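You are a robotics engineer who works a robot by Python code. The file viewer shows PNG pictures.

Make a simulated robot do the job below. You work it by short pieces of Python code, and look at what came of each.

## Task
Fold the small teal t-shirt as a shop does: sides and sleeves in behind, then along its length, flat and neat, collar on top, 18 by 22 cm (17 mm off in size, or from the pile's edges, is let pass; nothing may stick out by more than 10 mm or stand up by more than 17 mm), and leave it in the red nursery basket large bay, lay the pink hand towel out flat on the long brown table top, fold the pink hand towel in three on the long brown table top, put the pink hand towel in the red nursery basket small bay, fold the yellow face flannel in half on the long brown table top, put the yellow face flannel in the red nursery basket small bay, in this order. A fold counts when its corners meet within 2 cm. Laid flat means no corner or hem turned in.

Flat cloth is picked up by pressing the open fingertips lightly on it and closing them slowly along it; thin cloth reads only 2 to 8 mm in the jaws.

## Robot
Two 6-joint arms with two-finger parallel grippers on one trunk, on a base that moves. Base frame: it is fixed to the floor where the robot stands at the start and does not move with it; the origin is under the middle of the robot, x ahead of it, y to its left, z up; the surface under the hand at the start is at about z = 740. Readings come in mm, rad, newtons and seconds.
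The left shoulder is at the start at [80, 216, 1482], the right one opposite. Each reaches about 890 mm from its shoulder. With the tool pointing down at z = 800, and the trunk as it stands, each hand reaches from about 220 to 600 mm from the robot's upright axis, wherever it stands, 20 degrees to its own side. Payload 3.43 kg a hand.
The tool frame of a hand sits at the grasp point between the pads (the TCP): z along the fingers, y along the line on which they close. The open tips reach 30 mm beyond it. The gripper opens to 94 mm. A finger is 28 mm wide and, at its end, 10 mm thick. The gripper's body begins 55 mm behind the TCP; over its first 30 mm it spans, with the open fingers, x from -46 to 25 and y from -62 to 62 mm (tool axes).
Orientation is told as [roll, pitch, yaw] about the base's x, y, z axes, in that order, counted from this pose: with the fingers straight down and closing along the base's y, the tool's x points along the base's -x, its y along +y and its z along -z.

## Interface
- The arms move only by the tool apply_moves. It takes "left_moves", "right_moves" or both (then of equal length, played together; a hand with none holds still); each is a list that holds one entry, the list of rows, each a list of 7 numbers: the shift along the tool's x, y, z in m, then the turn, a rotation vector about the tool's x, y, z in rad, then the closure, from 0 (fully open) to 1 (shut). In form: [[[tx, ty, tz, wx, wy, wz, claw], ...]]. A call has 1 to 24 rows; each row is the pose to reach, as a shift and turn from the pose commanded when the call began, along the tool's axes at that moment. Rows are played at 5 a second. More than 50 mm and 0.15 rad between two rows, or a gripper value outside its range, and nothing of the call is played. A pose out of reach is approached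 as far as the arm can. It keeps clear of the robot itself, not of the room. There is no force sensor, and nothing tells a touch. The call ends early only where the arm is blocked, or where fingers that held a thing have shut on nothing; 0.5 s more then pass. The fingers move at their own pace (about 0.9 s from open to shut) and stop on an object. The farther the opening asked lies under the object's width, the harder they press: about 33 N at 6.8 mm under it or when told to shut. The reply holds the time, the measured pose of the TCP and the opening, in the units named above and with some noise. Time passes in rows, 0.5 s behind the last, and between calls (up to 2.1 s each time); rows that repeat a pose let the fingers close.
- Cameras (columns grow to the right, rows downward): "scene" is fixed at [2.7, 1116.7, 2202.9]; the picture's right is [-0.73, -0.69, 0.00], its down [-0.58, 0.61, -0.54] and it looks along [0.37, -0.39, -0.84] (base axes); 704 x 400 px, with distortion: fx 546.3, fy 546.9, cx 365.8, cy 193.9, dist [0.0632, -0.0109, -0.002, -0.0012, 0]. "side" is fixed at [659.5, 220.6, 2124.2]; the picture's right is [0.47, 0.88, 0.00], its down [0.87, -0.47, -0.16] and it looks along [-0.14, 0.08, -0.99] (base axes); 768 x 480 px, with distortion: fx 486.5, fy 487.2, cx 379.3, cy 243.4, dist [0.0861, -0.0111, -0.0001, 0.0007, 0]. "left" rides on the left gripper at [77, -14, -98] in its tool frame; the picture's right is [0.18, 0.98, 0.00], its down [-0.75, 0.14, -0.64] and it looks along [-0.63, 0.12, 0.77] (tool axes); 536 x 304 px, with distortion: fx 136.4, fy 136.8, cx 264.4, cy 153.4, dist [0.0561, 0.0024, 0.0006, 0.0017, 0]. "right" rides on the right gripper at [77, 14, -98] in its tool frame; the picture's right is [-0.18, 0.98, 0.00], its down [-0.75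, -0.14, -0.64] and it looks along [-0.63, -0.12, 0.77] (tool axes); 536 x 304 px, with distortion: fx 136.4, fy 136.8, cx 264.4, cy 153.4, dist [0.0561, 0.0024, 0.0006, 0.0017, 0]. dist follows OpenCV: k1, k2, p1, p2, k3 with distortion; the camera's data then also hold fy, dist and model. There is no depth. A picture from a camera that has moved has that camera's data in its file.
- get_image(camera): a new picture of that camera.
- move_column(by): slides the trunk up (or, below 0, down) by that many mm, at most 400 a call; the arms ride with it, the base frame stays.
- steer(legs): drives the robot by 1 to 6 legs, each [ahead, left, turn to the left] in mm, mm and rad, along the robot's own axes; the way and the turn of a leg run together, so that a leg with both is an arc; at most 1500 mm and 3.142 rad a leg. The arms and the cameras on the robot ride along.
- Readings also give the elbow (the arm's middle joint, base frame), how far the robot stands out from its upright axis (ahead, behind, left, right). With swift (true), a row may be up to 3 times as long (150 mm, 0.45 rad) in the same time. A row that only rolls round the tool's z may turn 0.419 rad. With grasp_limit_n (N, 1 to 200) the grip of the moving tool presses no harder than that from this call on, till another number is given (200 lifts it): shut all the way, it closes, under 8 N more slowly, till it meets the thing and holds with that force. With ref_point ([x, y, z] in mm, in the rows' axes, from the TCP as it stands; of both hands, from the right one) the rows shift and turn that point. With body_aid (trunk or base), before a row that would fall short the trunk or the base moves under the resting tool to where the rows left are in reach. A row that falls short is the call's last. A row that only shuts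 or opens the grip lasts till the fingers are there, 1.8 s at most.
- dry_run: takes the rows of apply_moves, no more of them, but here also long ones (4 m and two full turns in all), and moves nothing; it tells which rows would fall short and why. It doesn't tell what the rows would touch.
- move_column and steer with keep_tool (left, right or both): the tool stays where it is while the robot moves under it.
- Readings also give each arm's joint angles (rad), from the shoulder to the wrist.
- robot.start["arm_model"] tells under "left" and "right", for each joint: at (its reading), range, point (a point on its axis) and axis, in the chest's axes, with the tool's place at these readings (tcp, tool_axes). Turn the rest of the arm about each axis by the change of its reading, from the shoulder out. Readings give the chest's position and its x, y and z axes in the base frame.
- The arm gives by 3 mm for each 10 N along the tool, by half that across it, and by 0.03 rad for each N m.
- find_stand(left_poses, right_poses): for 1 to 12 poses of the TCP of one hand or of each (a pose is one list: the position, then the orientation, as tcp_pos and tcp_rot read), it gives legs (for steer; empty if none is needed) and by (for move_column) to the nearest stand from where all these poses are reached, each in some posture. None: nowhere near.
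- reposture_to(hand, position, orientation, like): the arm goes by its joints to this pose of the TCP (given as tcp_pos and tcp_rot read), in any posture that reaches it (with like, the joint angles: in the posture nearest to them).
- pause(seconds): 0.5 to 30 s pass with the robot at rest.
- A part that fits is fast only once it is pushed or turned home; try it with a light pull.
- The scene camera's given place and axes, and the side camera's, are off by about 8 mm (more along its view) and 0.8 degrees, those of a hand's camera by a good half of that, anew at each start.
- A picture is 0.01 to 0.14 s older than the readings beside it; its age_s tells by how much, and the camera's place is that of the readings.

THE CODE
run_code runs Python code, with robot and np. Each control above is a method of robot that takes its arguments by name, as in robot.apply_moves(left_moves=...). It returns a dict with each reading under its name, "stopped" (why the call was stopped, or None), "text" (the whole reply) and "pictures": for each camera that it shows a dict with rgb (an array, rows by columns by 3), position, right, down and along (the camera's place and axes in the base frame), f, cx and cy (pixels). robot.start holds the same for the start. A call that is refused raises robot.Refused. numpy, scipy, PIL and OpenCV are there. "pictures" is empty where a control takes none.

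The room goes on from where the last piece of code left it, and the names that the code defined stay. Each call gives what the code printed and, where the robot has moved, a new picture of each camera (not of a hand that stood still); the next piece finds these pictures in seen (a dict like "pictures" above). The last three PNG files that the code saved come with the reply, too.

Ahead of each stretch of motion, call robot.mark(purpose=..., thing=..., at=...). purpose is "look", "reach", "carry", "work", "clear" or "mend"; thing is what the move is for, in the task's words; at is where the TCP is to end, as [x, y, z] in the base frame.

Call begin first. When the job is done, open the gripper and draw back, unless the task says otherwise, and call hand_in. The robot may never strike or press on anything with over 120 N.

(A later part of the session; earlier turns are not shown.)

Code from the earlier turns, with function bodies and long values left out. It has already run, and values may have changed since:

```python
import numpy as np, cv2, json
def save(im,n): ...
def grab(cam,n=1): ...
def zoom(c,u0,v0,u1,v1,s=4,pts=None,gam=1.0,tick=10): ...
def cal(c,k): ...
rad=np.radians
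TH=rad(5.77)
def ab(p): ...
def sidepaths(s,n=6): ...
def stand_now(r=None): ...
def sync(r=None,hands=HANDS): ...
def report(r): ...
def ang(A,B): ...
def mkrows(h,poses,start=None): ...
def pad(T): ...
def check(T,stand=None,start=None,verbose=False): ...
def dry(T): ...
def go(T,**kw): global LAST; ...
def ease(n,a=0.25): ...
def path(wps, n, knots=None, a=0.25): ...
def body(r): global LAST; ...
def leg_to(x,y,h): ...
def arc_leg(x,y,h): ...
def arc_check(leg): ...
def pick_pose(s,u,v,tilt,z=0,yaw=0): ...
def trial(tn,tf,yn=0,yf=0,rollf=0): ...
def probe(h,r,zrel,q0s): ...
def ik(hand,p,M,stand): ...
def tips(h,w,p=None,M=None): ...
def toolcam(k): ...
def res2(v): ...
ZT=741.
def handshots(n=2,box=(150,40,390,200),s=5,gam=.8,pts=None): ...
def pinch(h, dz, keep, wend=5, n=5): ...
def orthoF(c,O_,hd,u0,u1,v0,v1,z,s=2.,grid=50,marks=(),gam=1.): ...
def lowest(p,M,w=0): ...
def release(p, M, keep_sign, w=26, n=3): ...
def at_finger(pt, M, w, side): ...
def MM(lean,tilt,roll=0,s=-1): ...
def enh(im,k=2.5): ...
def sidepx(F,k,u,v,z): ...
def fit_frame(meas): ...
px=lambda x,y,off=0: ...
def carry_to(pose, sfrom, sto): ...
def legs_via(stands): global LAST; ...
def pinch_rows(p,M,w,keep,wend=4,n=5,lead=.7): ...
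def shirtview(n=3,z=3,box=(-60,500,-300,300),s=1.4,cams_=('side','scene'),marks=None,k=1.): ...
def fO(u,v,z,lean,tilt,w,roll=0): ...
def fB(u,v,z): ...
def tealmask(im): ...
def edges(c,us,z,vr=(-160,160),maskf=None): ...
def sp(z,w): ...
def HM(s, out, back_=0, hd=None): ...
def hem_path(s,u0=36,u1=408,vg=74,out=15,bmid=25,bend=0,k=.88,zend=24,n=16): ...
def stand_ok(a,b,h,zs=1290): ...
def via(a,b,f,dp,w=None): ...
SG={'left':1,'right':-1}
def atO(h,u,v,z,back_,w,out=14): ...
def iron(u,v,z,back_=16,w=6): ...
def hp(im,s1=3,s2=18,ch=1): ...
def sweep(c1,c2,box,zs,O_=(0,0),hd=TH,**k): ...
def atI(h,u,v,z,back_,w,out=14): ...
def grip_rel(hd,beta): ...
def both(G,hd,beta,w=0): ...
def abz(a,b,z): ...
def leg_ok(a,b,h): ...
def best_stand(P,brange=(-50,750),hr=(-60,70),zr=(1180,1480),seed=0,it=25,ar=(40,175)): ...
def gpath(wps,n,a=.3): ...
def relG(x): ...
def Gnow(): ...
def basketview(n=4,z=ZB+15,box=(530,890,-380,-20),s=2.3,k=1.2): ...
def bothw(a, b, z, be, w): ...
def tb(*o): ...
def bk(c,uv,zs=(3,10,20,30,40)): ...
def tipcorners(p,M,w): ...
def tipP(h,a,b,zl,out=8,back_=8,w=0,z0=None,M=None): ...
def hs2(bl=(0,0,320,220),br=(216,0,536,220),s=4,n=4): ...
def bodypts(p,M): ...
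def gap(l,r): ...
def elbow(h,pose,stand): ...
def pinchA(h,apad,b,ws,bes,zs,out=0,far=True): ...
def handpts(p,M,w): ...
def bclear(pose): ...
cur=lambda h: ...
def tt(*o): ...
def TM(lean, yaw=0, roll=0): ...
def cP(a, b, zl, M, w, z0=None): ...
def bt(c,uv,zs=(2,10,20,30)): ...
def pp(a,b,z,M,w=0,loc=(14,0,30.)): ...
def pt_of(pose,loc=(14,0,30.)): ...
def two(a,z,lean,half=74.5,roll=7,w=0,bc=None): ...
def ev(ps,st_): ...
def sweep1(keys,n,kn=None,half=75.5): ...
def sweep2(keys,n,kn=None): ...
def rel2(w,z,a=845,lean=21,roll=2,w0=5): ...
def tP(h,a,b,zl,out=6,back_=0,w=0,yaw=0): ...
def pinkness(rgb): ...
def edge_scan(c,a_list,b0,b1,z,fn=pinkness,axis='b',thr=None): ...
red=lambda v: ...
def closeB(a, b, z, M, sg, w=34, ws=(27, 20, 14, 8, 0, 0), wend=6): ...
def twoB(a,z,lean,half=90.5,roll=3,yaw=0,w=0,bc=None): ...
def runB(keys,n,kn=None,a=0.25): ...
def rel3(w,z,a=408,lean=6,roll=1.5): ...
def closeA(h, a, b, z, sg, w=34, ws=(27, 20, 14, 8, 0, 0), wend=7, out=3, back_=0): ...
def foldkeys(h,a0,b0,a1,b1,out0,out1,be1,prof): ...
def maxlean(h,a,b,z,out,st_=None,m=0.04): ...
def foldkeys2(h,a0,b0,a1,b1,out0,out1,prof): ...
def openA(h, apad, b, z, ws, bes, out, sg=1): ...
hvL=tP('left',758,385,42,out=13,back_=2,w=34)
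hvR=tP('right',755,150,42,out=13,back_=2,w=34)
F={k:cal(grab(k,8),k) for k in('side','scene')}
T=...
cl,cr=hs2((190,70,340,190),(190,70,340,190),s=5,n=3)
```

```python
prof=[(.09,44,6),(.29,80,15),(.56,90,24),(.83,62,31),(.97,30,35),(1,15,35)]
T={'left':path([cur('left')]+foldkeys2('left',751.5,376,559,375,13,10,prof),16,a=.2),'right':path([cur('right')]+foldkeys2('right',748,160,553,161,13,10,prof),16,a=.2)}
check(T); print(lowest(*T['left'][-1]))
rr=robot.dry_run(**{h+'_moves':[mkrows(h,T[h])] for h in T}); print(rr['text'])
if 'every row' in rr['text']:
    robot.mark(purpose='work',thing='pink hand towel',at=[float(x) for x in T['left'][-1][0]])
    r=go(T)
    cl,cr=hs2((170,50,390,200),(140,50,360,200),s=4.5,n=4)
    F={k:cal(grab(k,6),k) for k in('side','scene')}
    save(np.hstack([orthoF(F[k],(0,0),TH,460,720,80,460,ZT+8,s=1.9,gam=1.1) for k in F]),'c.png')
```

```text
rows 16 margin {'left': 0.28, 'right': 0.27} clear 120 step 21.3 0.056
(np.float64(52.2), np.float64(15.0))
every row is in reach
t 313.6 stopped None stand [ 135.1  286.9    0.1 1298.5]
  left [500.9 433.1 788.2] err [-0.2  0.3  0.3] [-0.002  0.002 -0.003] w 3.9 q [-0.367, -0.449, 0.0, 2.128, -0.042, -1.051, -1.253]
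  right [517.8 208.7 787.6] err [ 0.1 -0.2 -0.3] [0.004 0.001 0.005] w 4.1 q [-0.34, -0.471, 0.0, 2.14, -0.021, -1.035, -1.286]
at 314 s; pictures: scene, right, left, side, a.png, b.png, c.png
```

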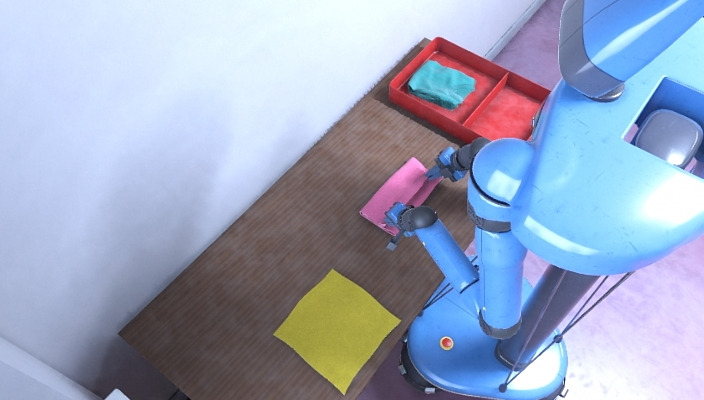

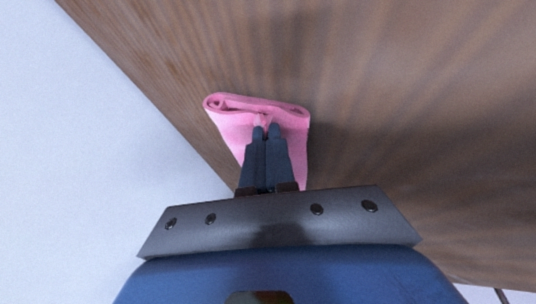

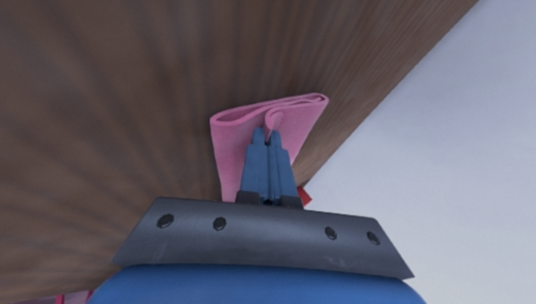

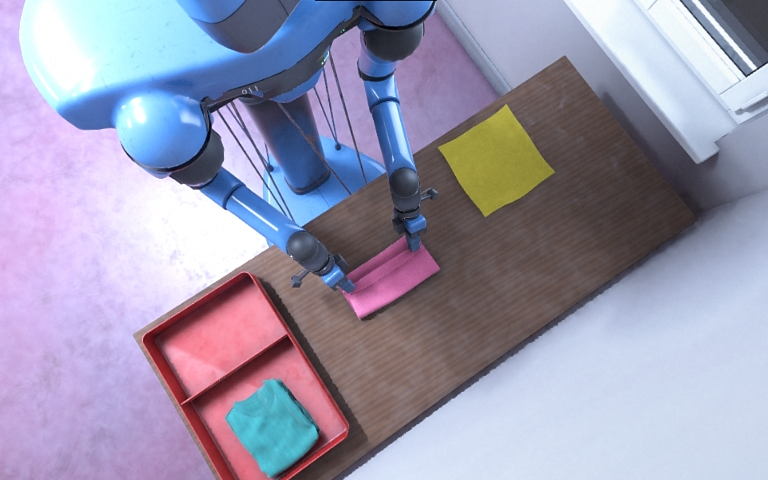

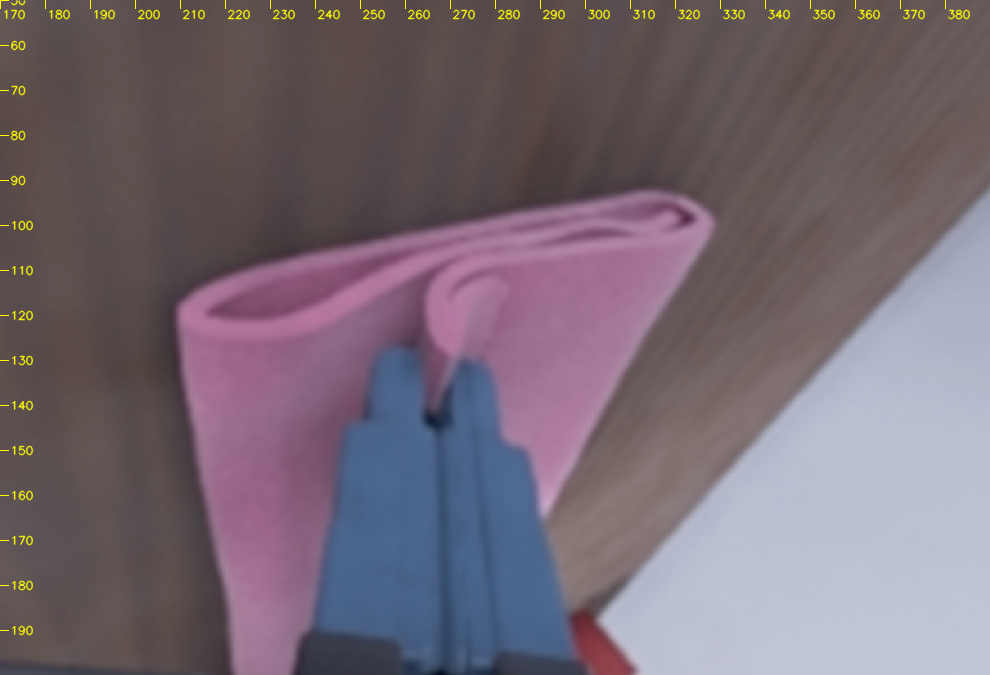

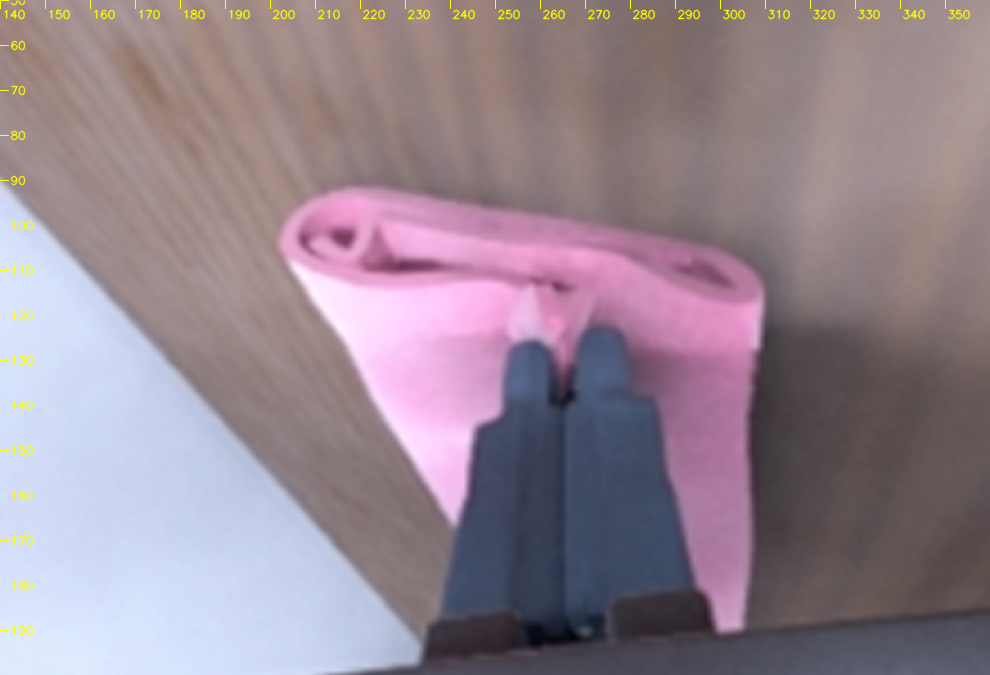

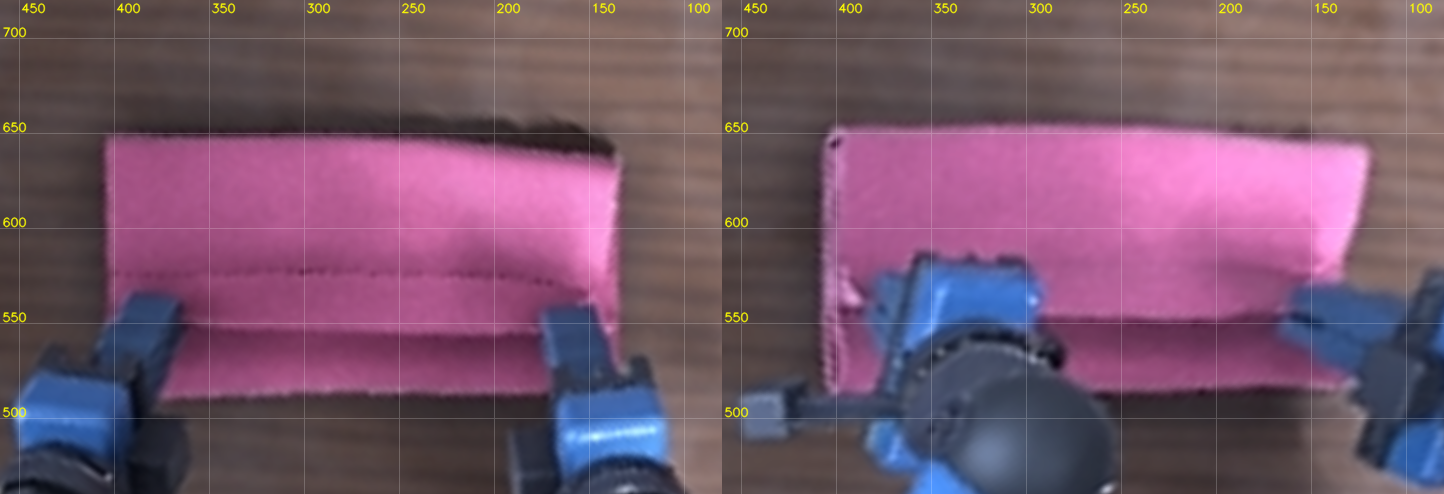

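```python
T={'right':path([cur('right'),tP('right',563,160,22,out=10,back_=35),tP('right',572,159,22,out=10,back_=35)],3)}
r=go(T); cr=cal(grab('right',8),'right'); cl=cal(grab('left',8),'left')
save(zoom(cr,190,80,325,145,8,gam=1.4),'b.png'); save(zoom(cl,200,80,335,145,8,gam=0.9),'a.png')
```

```text
t 314.7 stopped None stand [ 135.3  286.9    0.1 1298.4]
  left [501.3 432.8 787.9] err [ 0.2  0.  -0. ] [-0.004  0.002 -0.003] w 3.9 q [-0.367, -0.447, 0.0, 2.128, -0.04, -1.051, -1.253]
  right [537.1 208.5 794.1] err [ 0.3 -0.3 -0.8] [-0.002 -0.    -0.002] w 3.9 q [-0.307, -0.419, 0.0, 2.129, -0.009, -1.077, -1.316]
at 315 s; pictures: scene, right, side, b.png, a.png
```

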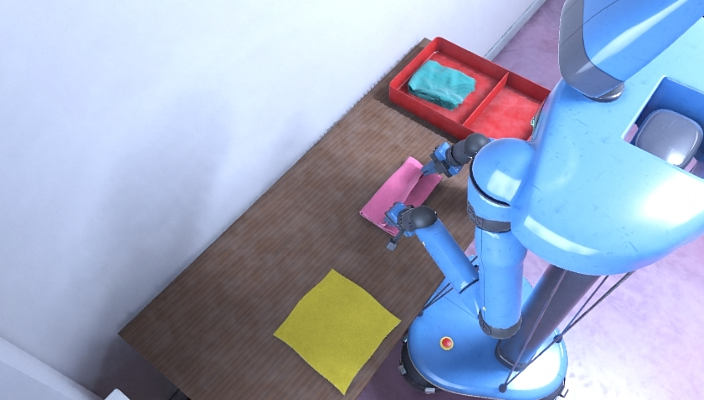

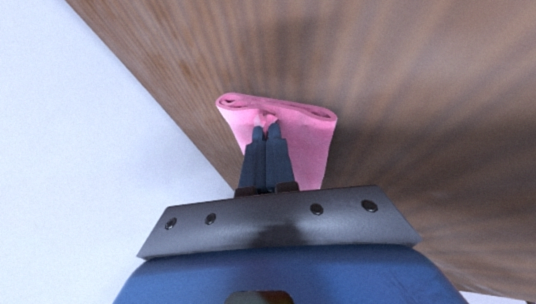

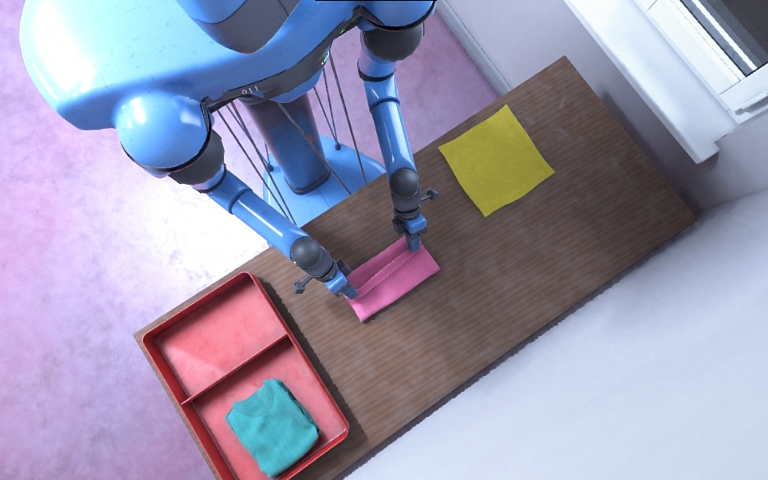

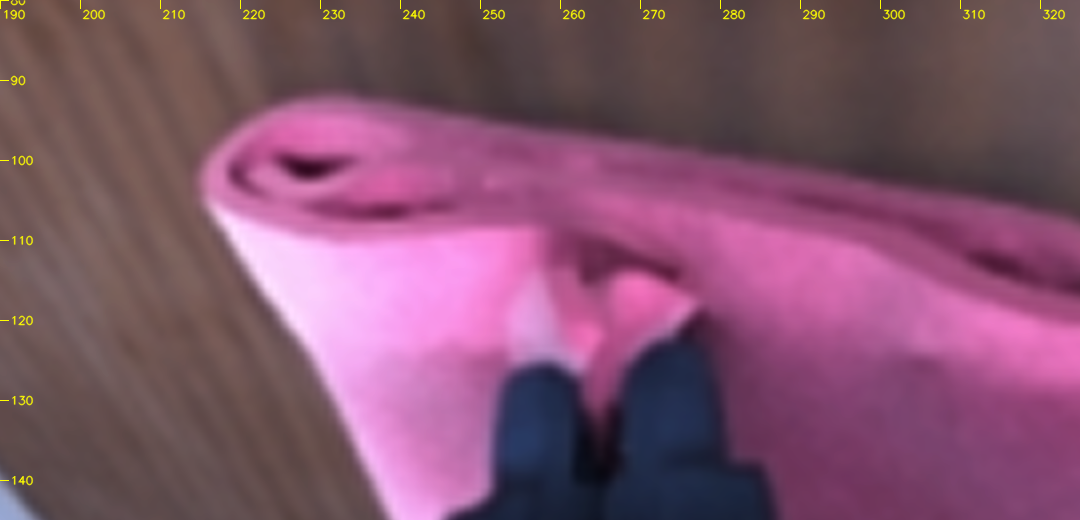

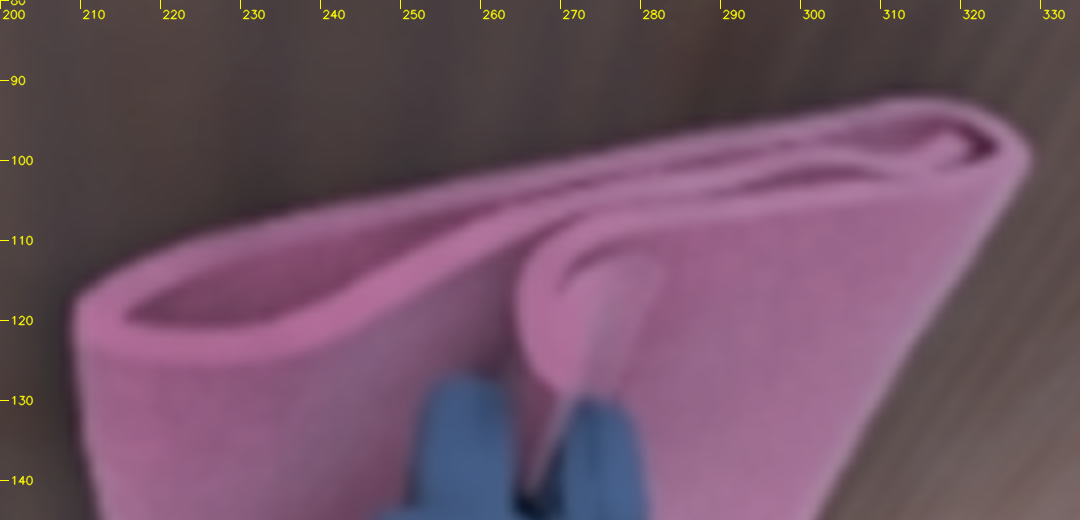

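```python
print('R apex2',bt(cr,(215,103),(8,12)),'R apex1',bt(cr,(337,116),(6,10)),'L apex2',bt(cl,(329,99.5),(6,10)),'L apex1',bt(cl,(209,119),(6,10)))
hvL=tP('left',492,385,52,out=12,back_=12,w=34); hvR=tP('right',492,150,52,out=12,back_=12,w=34)
oL=[tP('left',557,375,14,out=10,back_=35,w=0)]*1+[tP('left',555+w/2*np.cos(rad(35)),375,14,out=10,back_=35,w=w) for w in (16,32)]
oR=[tP('right',560,159.5,15,out=10,back_=35,w=0)]*1+[tP('right',558+w/2*np.cos(rad(35)),159.5,15,out=10,back_=35,w=w) for w in (16,32)]
T={'left':[cur('left')]+oL+path([oL[-1],tP('left',535,377,24,out=10,back_=30,w=36),hvL],7),'right':[tP('right',565,159.5,19,out=10,back_=35)]+oR+path([oR[-1],tP('right',537,158,25,out=10,back_=30,w=36),hvR],7)}
check(T); robot.mark(purpose='clear',thing='pink hand towel',at=[float(x) for x in hvL[0]]); r=go(T)
cl,cr=hs2((220,70,420,190),(110,70,310,190),s=5,n=6)
F={k:cal(grab(k,8),k) for k in('side','scene')}
save(np.hstack([orthoF(F[k],(0,0),TH,460,720,80,460,ZT+12,s=1.9,gam=1.1) for k in F]),'c.png')
```

```text
R apex2 [(8, [[674, 151]]), (12, [[667, 148]])] R apex1 [(6, [[515, 138]]), (10, [[514, 135]])] L apex2 [(6, [[674, 392]]), (10, [[666, 395]])] L apex1 [(6, [[512, 400]]), (10, [[511, 403]])]
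rows 11 margin {'left': 0.24, 'right': 0.24} clear 121 step 20.4 0.069
t 317.3 stopped None stand [ 135.3  286.8    0.1 1298.4]
  left [443.8 438.5 830. ] err [-0.3  0.4 -0.2] [-0.001 -0.001  0.003] w 33.3 q [-0.257, -0.389, 0.0, 2.32, 0.15, -1.67, -1.297]
  right [469.1 191.3 829.6] err [ 0.1 -0.6 -0.6] [ 0.003  0.003 -0.001] w 33.5 q [-0.216, -0.391, 0.0, 2.32, 0.164, -1.681, -1.339]
at 317 s; pictures: scene, right, left, side, a.png, b.png, c.png
```

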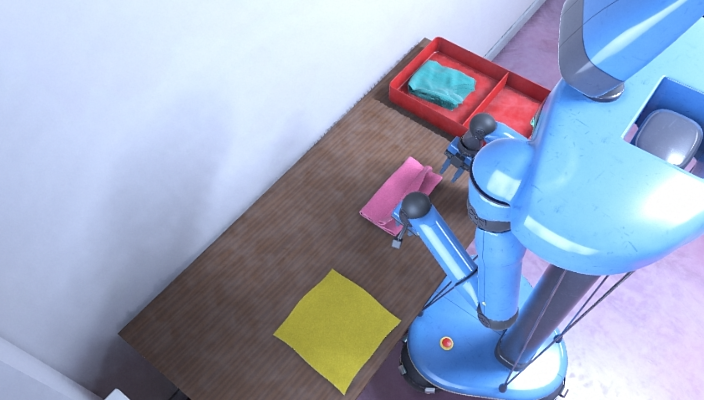

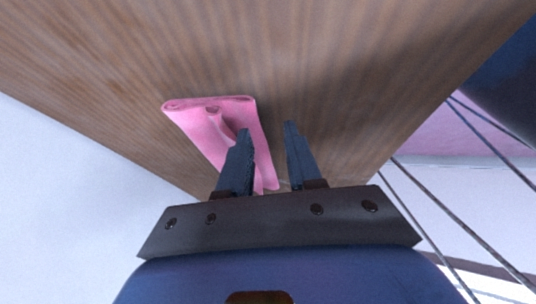

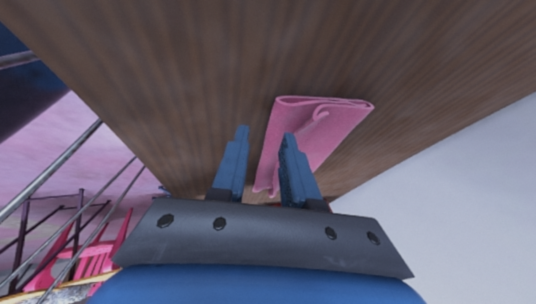

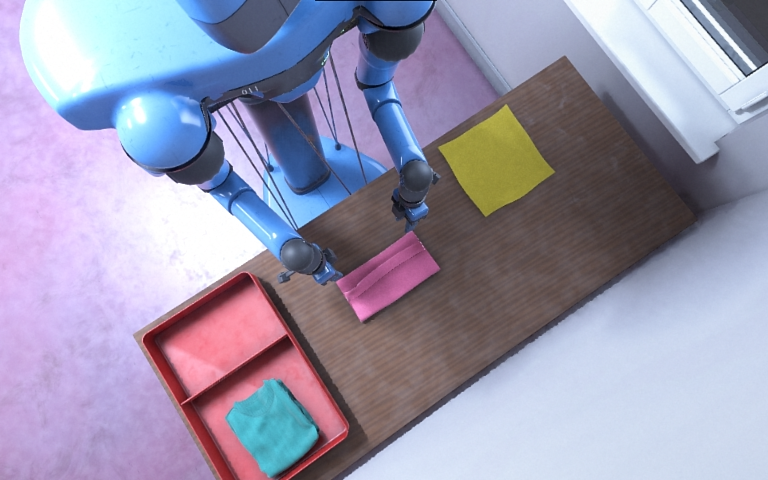

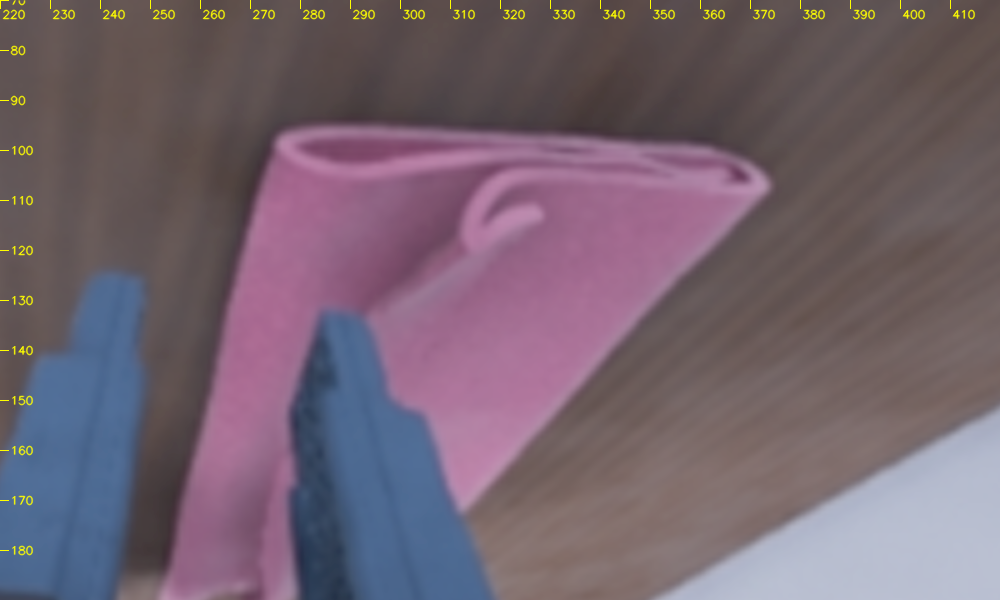

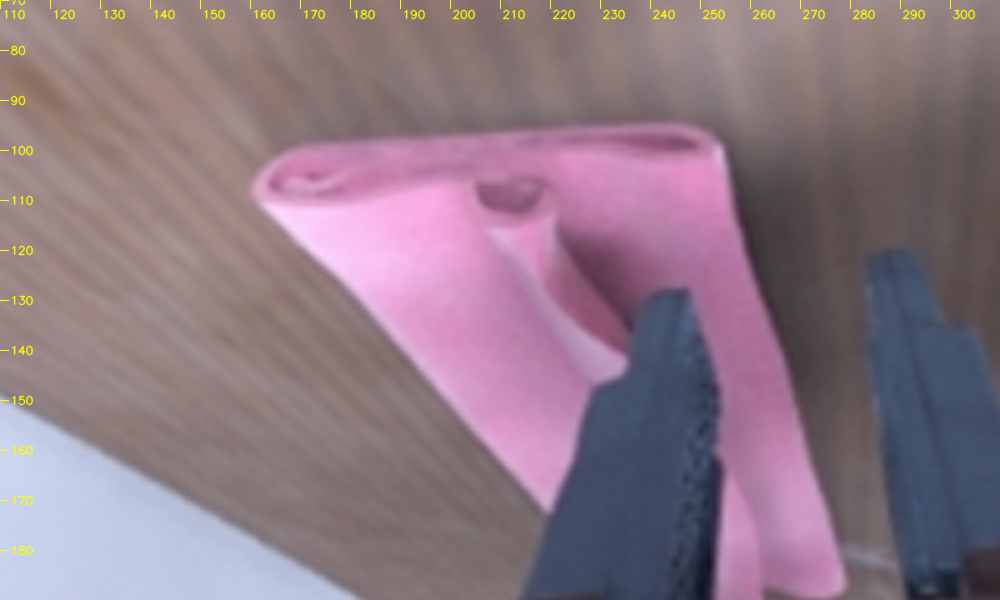

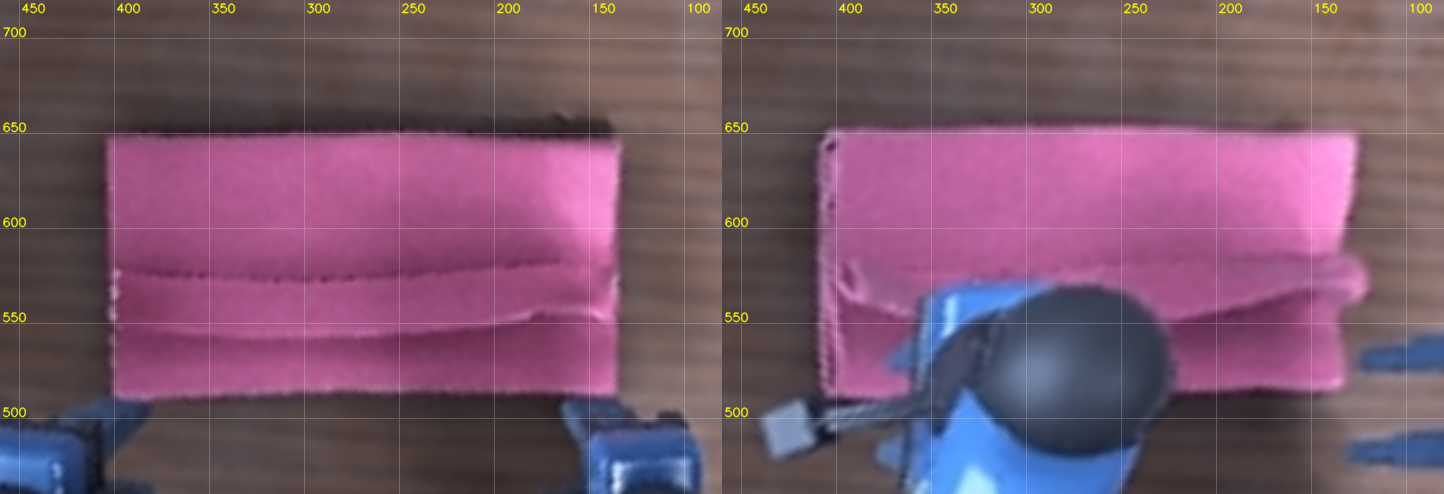

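```python
def brush(h,b,dz=0):
    k1=[tP(h,560,b,48,out=6,back_=3,w=8),tP(h,598,b,34,out=3,back_=-2,w=0),tP(h,603,b,15+dz,out=2,back_=-6,w=0)]
    k2=[tP(h,580,b,15.5+dz,out=2,back_=-6,w=0),tP(h,548,b,21+dz,out=2,back_=-5,w=0),tP(h,515,b,22+dz,out=2,back_=-3,w=0),tP(h,490,b,30+dz,out=4,back_=0,w=0)]
    return path([cur(h)]+k1,8)+path([k1[-1]]+k2,8)
T={'left':brush('left',386),'right':brush('right',151,.6)}
check(T); robot.mark(purpose='work',thing='pink hand towel',at=[float(x) for x in T['left'][-1][0]]); r=go(T)
cl,cr=hs2((240,60,440,180),(90,60,290,180),s=5,n=6)
F={k:cal(grab(k,8),k) for k in('side','scene')}
save(np.hstack([orthoF(F[k],(0,0),TH,460,720,80,460,ZT+12,s=1.9,gam=1.1) for k in F]),'c.png')
```

```text
rows 16 margin {'left': 0.05, 'right': 0.05} clear 99 step 21.6 0.056
t 320.9 stopped None stand [ 135.4  286.9    0.1 1298.4]
  left [449.  435.6 802. ] err [0.5 0.2 0.1] [ 0.002 -0.004 -0.003] w 0.0 q [-0.332, -0.244, 0.0, 2.149, 0.066, -1.876, -1.22]
  right [473.3 197.2 801.9] err [ 0.8 -0.2 -0.6] [-0.002 -0.    -0.004] w 0.0 q [-0.309, -0.248, 0.0, 2.15, 0.066, -1.881, -1.239]
at 321 s; pictures: scene, right, left, side, a.png, b.png, c.png
```

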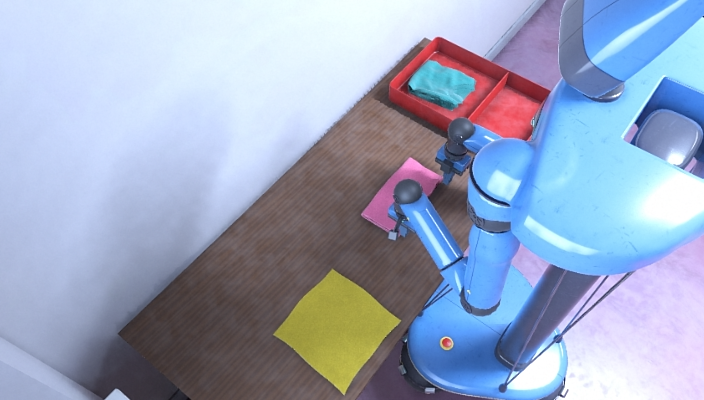

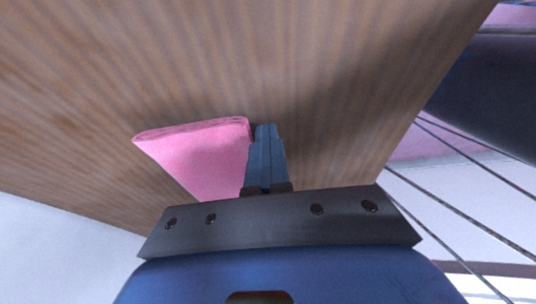

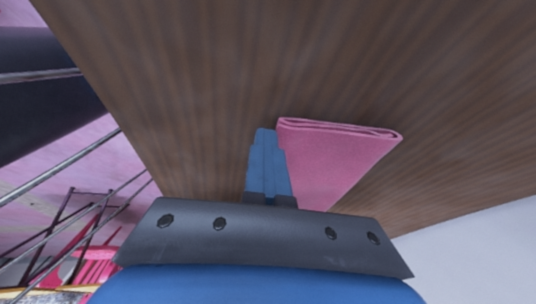

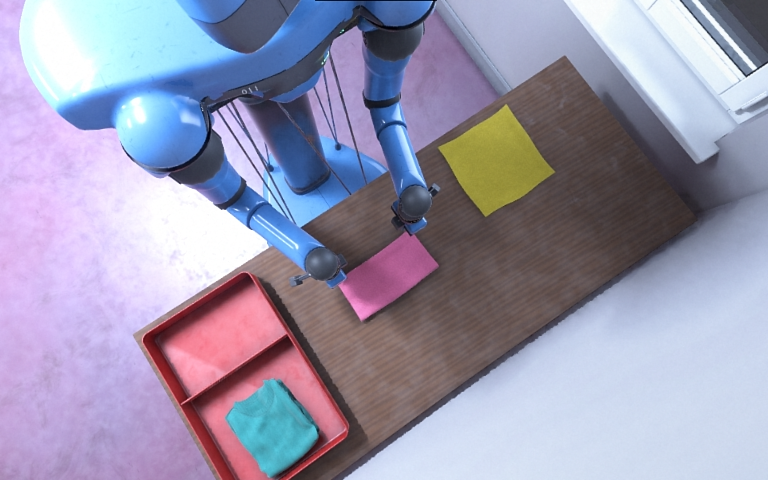

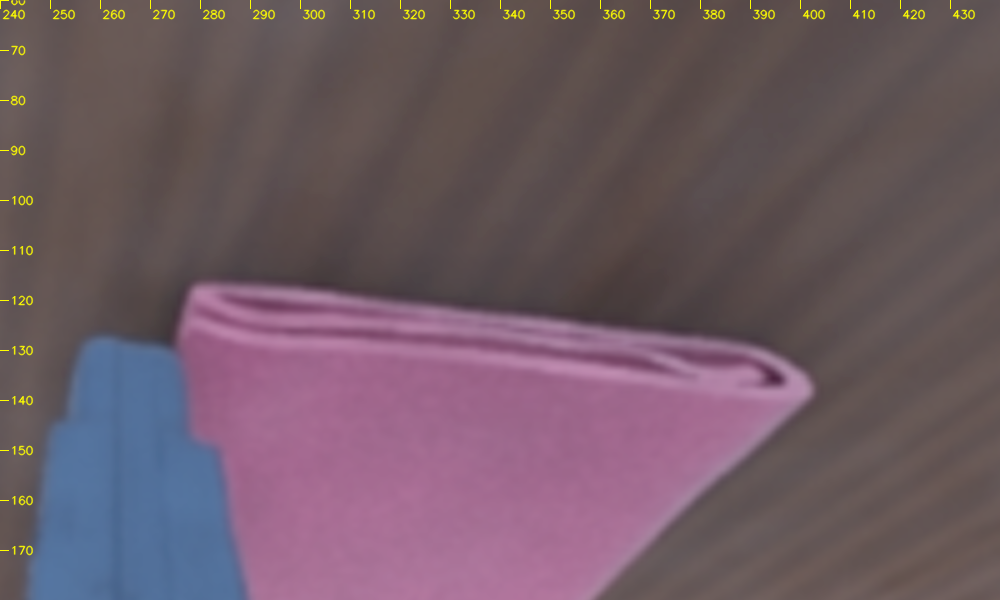

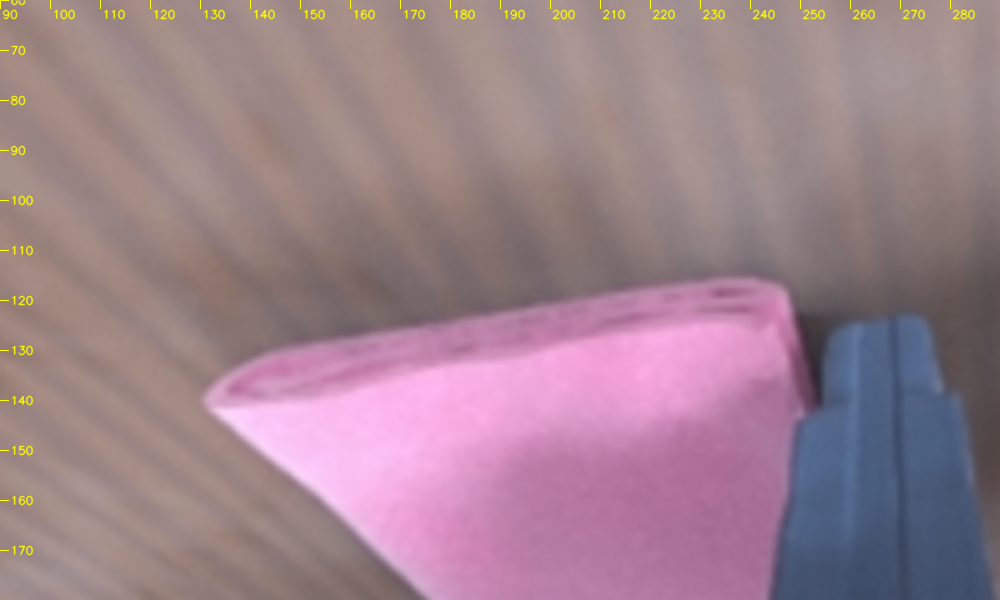

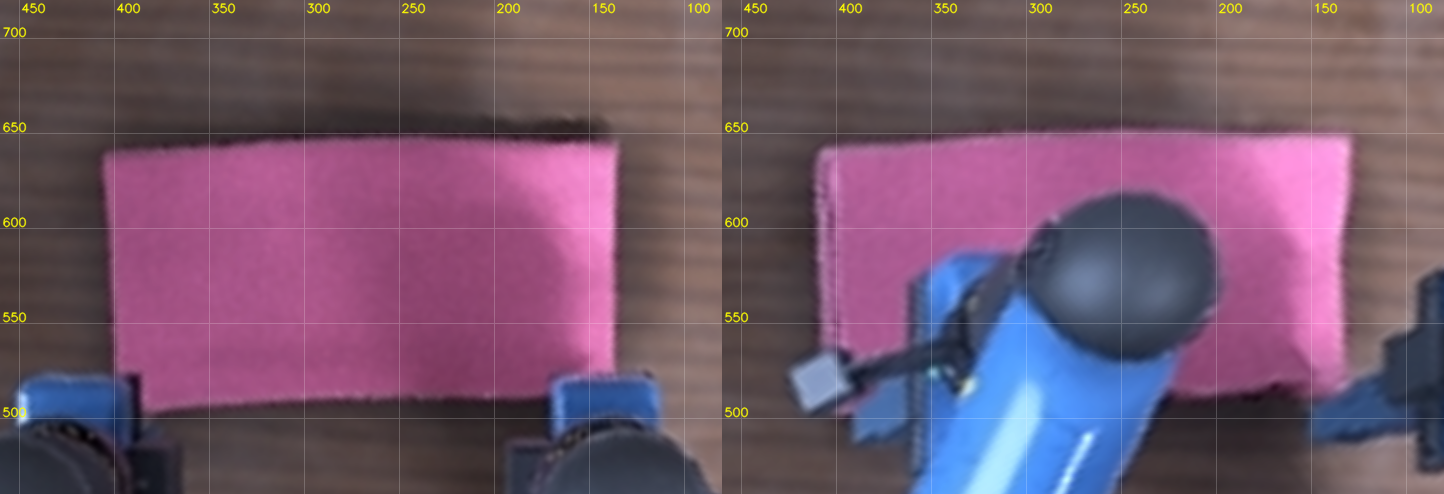

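```python
Sd=F['side']
print('near',edge_scan(Sd,[180,200,270,340,365],480,540,12,red,axis='a'),'far',edge_scan(Sd,[145,175,270,365,395],680,620,12,red,axis='a'))
print('L',edge_scan(Sd,[540,580,620],430,370,12,red),'R',edge_scan(Sd,[540,580,620],105,165,12,red))
def edgeP(h,apad,b,w,be,z,out=4,wc=None,z0=None):
    # far pad at apad; w = real opening, wc = commanded
    p=tipP(h,apad-w/2*np.cos(rad(be)),b,z,out=out,back_=be,w=w,z0=ZT if z0 is None else z0)
    return (p[0],p[1],w if wc is None else wc)
gl=edgeP('left',534,363,35,11,0.3); gr=edgeP('right',540,176,35,11,0.9)
T={'left':path([cur('left'),edgeP('left',520,372,35,8,34),edgeP('left',533,363,35,11,8)],7)+[gl],
   'right':path([cur('right'),edgeP('right',522,166,35,8,34),edgeP('right',539,176,35,11,8.5)],7)+[gr]}
check(T); robot.mark(purpose='reach',thing='pink hand towel',at=[float(x) for x in gl[0]]); r=go(T)
cl,cr=hs2((190,70,390,190),(140,70,340,190),s=5,n=4)
```

```text
near [511.0, 511.5, 511.5, 507.5, 506.0] far [643.5, 643.5, 646.5, 640.5, 639.0]
L [399.5, 401.5, 404.5] R [136.5, 136.5, 136.5]
rows 8 margin {'left': 0.14, 'right': 0.14} clear 62 step 14.6 0.038
t 323.0 stopped None stand [ 134.5  287.1    0.1 1298.7]
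  left [471.5 415.2 777.1] err [-0.3  0.6  0.2] [-0.002  0.002 -0.002] w 35.0 q [-0.436, -0.279, 0.0, 2.084, -0.016, -1.604, -1.143]
  right [497.3 225.  777.4] err [ 0.3 -0.  -0.1] [-0.004  0.002 -0.003] w 34.2 q [-0.415, -0.265, 0.0, 2.073, -0.016, -1.609, -1.162]
at 323 s; pictures: scene, right, left, side, a.png, b.png
```

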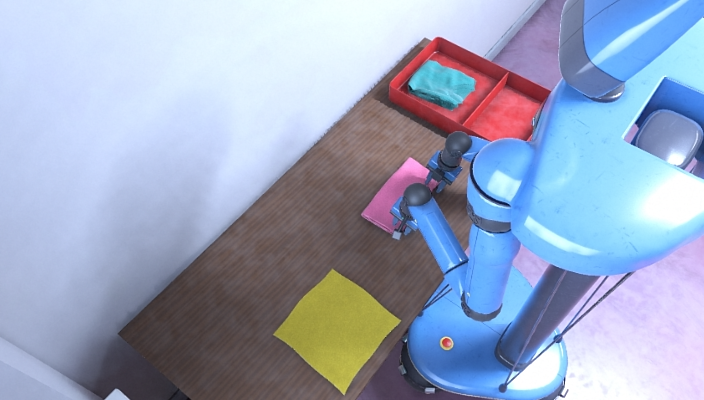

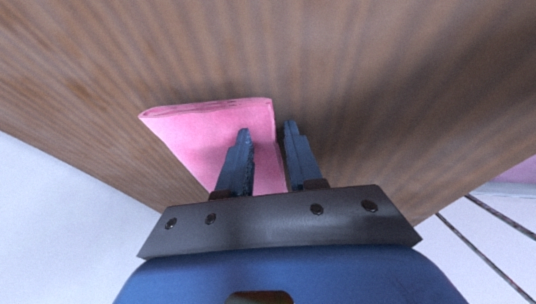

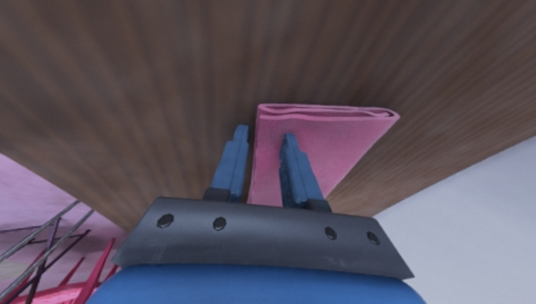

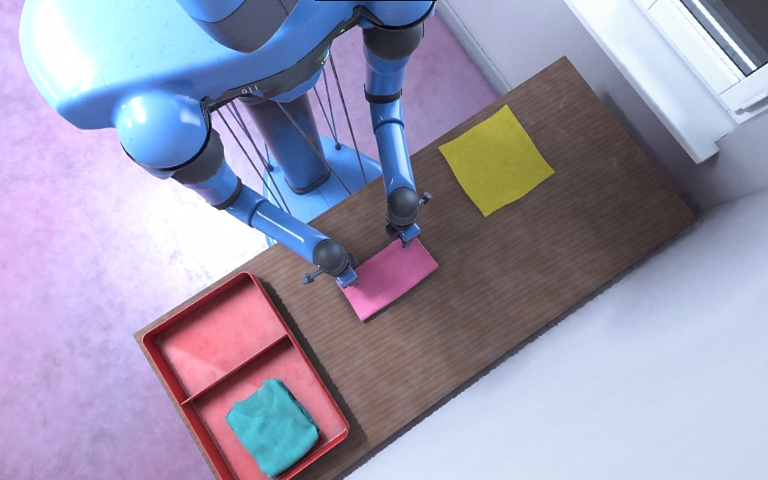

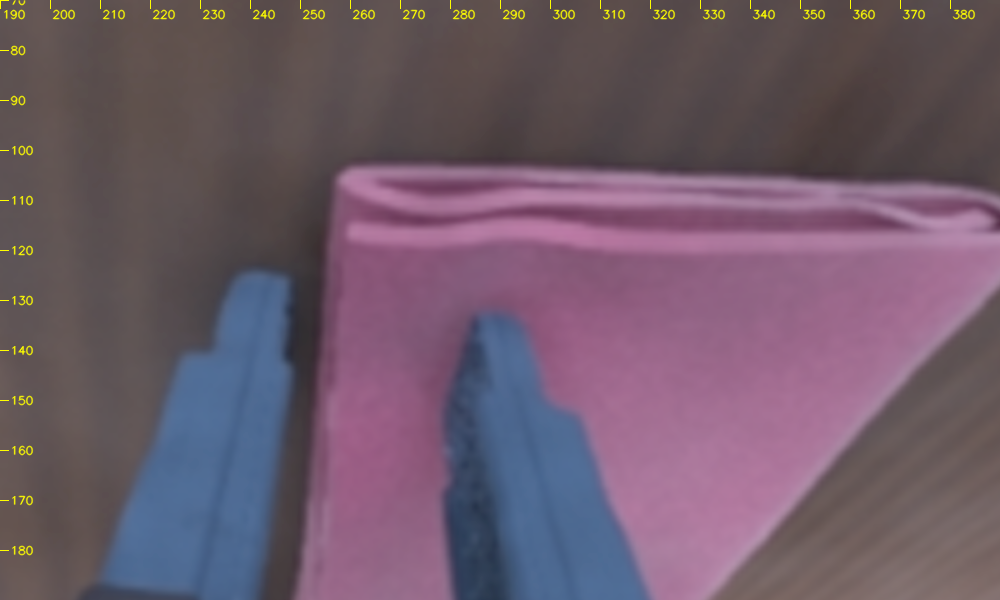

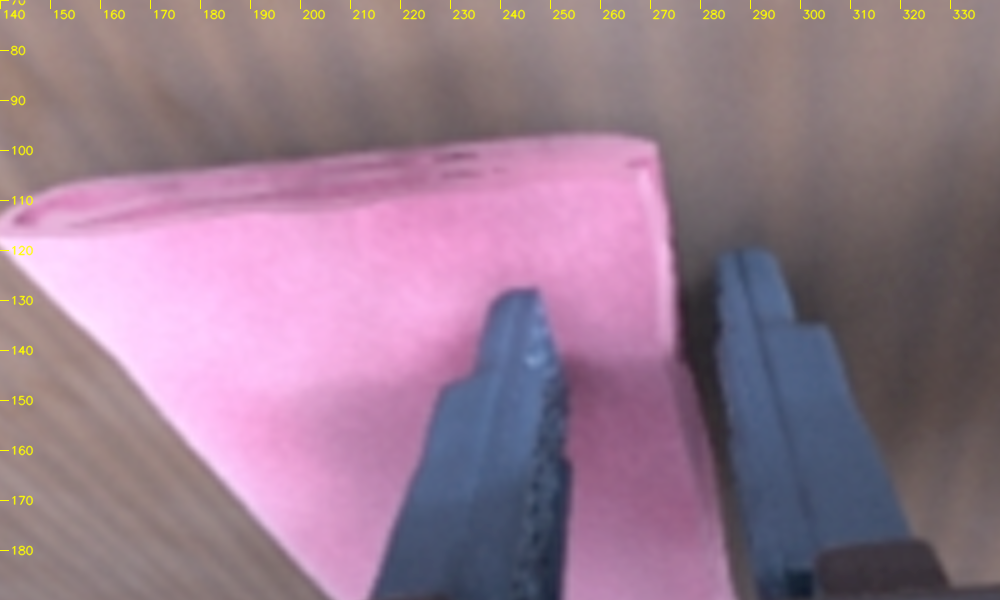

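```python
st5=[(35,8.5,None),(28,11,None),(21,14,None),(15,16.5,None),(10,17,0),(10,17,0)]
T={'left':[edgeP('left',534,363,w,be,0.0,wc=wc) for w,be,wc in st5],'right':[edgeP('right',540,176,w,be,0.6,wc=wc) for w,be,wc in st5]}
check(T); r=go(T)
cl,cr=hs2((190,70,390,190),(140,70,340,190),s=5,n=4)
```

```text
rows 6 margin {'left': 0.36, 'right': 0.36} clear 62 step 2.3 0.052
t 324.6 stopped None stand [ 133.7  286.8    0.1 1298.5]
  left [480.3 415.6 777. ] err [-0.8  0.   2.1] [-0.001 -0.005  0.002] w 9.9 q [-0.461, -0.314, 0.0, 2.093, -0.068, -1.478, -1.122]
  right [505.9 225.9 778. ] err [-0.4 -0.1  2.5] [ 0.003 -0.    -0.002] w 8.3 q [-0.433, -0.3, 0.0, 2.086, -0.058, -1.487, -1.152]
at 325 s; pictures: scene, right, left, side, a.png, b.png
```

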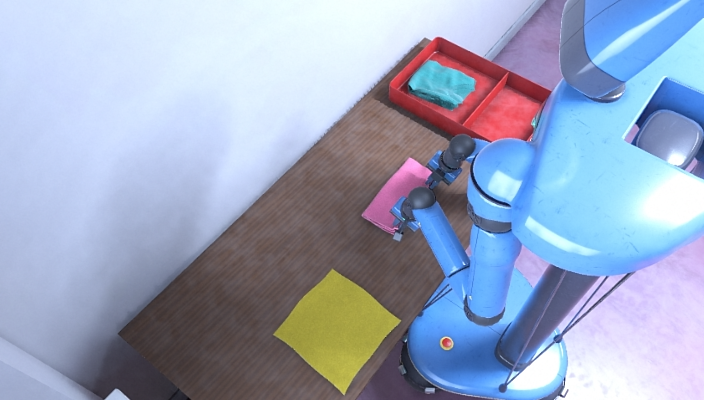

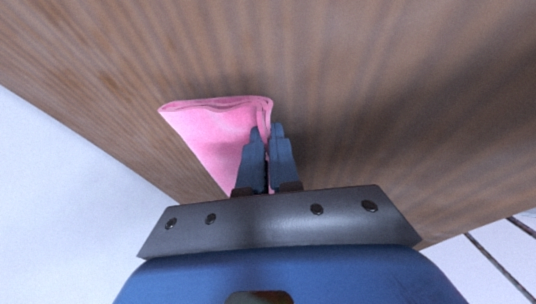

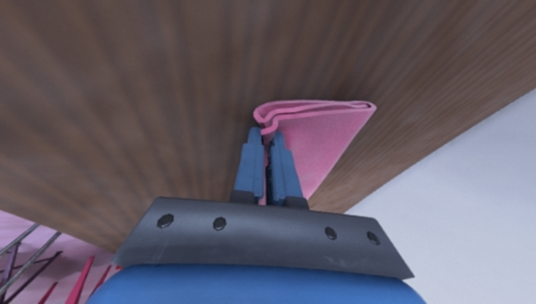

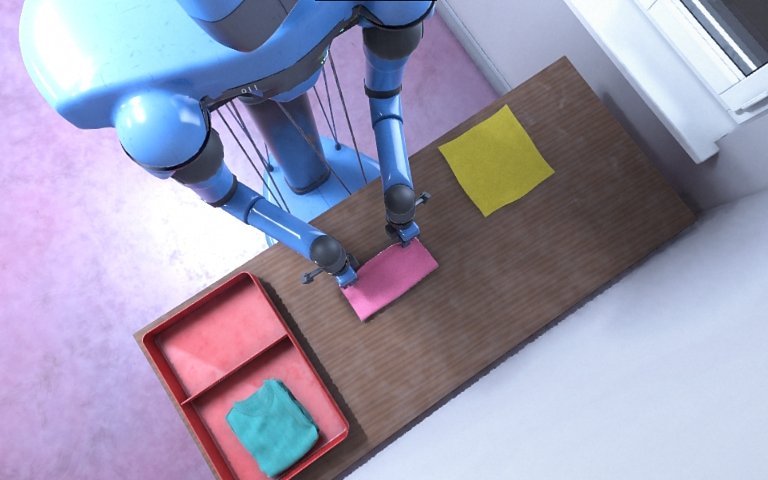

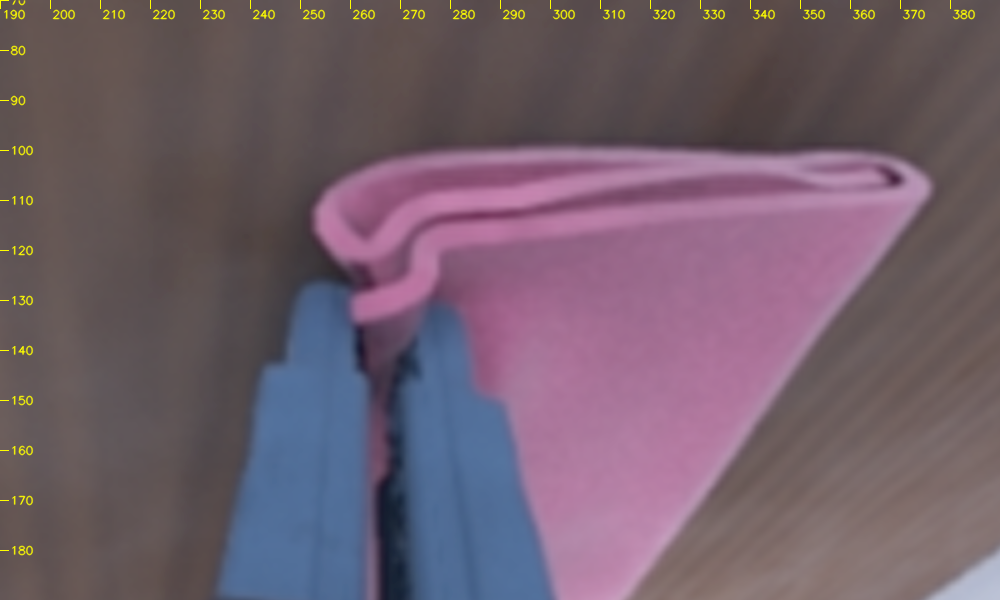

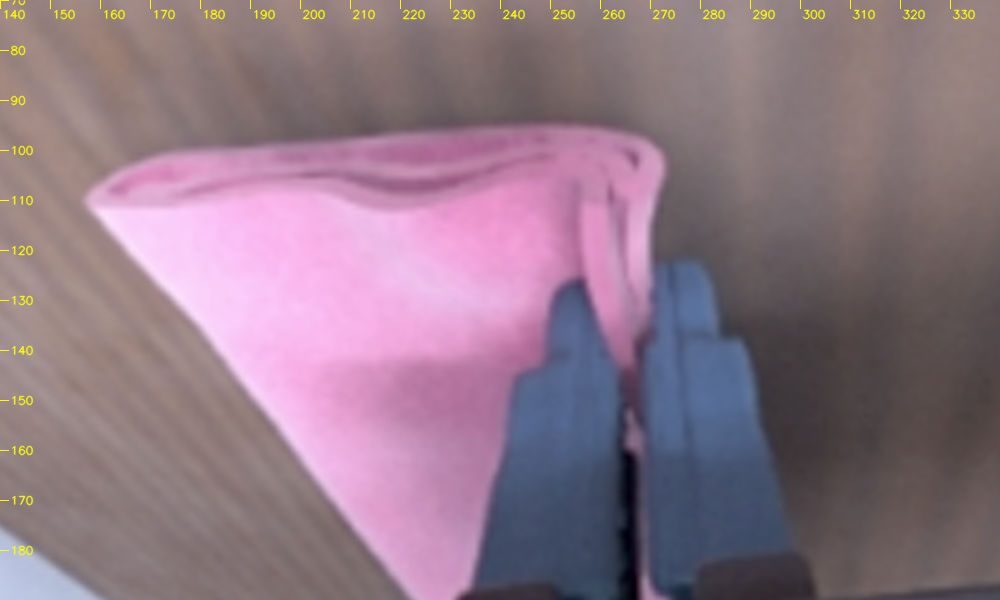

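```python
def jP(h,a,b,z,be,out=4,w=0,z0=None):
    # pose by the point midway between the pad tips
    M=HM(SG[h],out,be,TH); return (abz(a,b,(ZT if z0 is None else z0)+z)-M@np.array([0,0,30.]),M,w)
def jof(pose,z0=None):
    q=pose[0]+pose[1]@np.array([0,0,30.]); return np.r_[ab(q),q[2]-(ZT if z0 is None else z0)]
print(jof(cur('left')),jof(cur('right')))
for a_ in (0,15,30): print(a_,leg_ok(a_,-198,TH))
def twoA(a,z,be,bc,half=93,out=4,z0=None,da=0,w=0): return jP('left',a-da,bc+half,z,be,out,w,z0),jP('right',a+da,bc-half,z,be,out,w,z0)
T=runB([twoA(546,45,17,269.5,da=2.5),twoA(585,102,19,269.5,da=1.5),twoA(628,150,22,269.5)],10)
check(T)
rr=robot.dry_run(**{h+'_moves':[mkrows(h,T[h])] for h in T}); print(rr['text'])
if 'every row' in rr['text']:
    robot.mark(purpose='carry',thing='pink hand towel',at=[float(x) for x in T['left'][-1][0]])
    r=go(T); cl,cr=hs2((170,0,370,170),(160,0,360,170),s=4,n=2)
```

```text
[529.218 363.      5.319] [535.218 176.      5.919]
0 78.47703477631211
15 63.50085533539152
30 48.518278428190854
rows 10 margin {'left': 0.14, 'right': 0.14} clear 60 step 20.6 0.017
every row is in reach
t 327.1 stopped None stand [ 135.3  287.     0.1 1298.4]
  left [577.3 425.  919. ] err [0.3 0.2 0.3] [-0.     0.003 -0.002] w 6.0 q [-0.349, 0.028, 0.0, 2.227, -0.065, -1.871, -1.267]
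  right [596.6 235.2 917.4] err [ 0.5 -0.3 -1.3] [0.001 0.001 0.   ] w 6.5 q [-0.335, 0.021, 0.0, 2.227, -0.058, -1.862, -1.278]
at 328 s; pictures: scene, right, left, side, a.png, b.png
```

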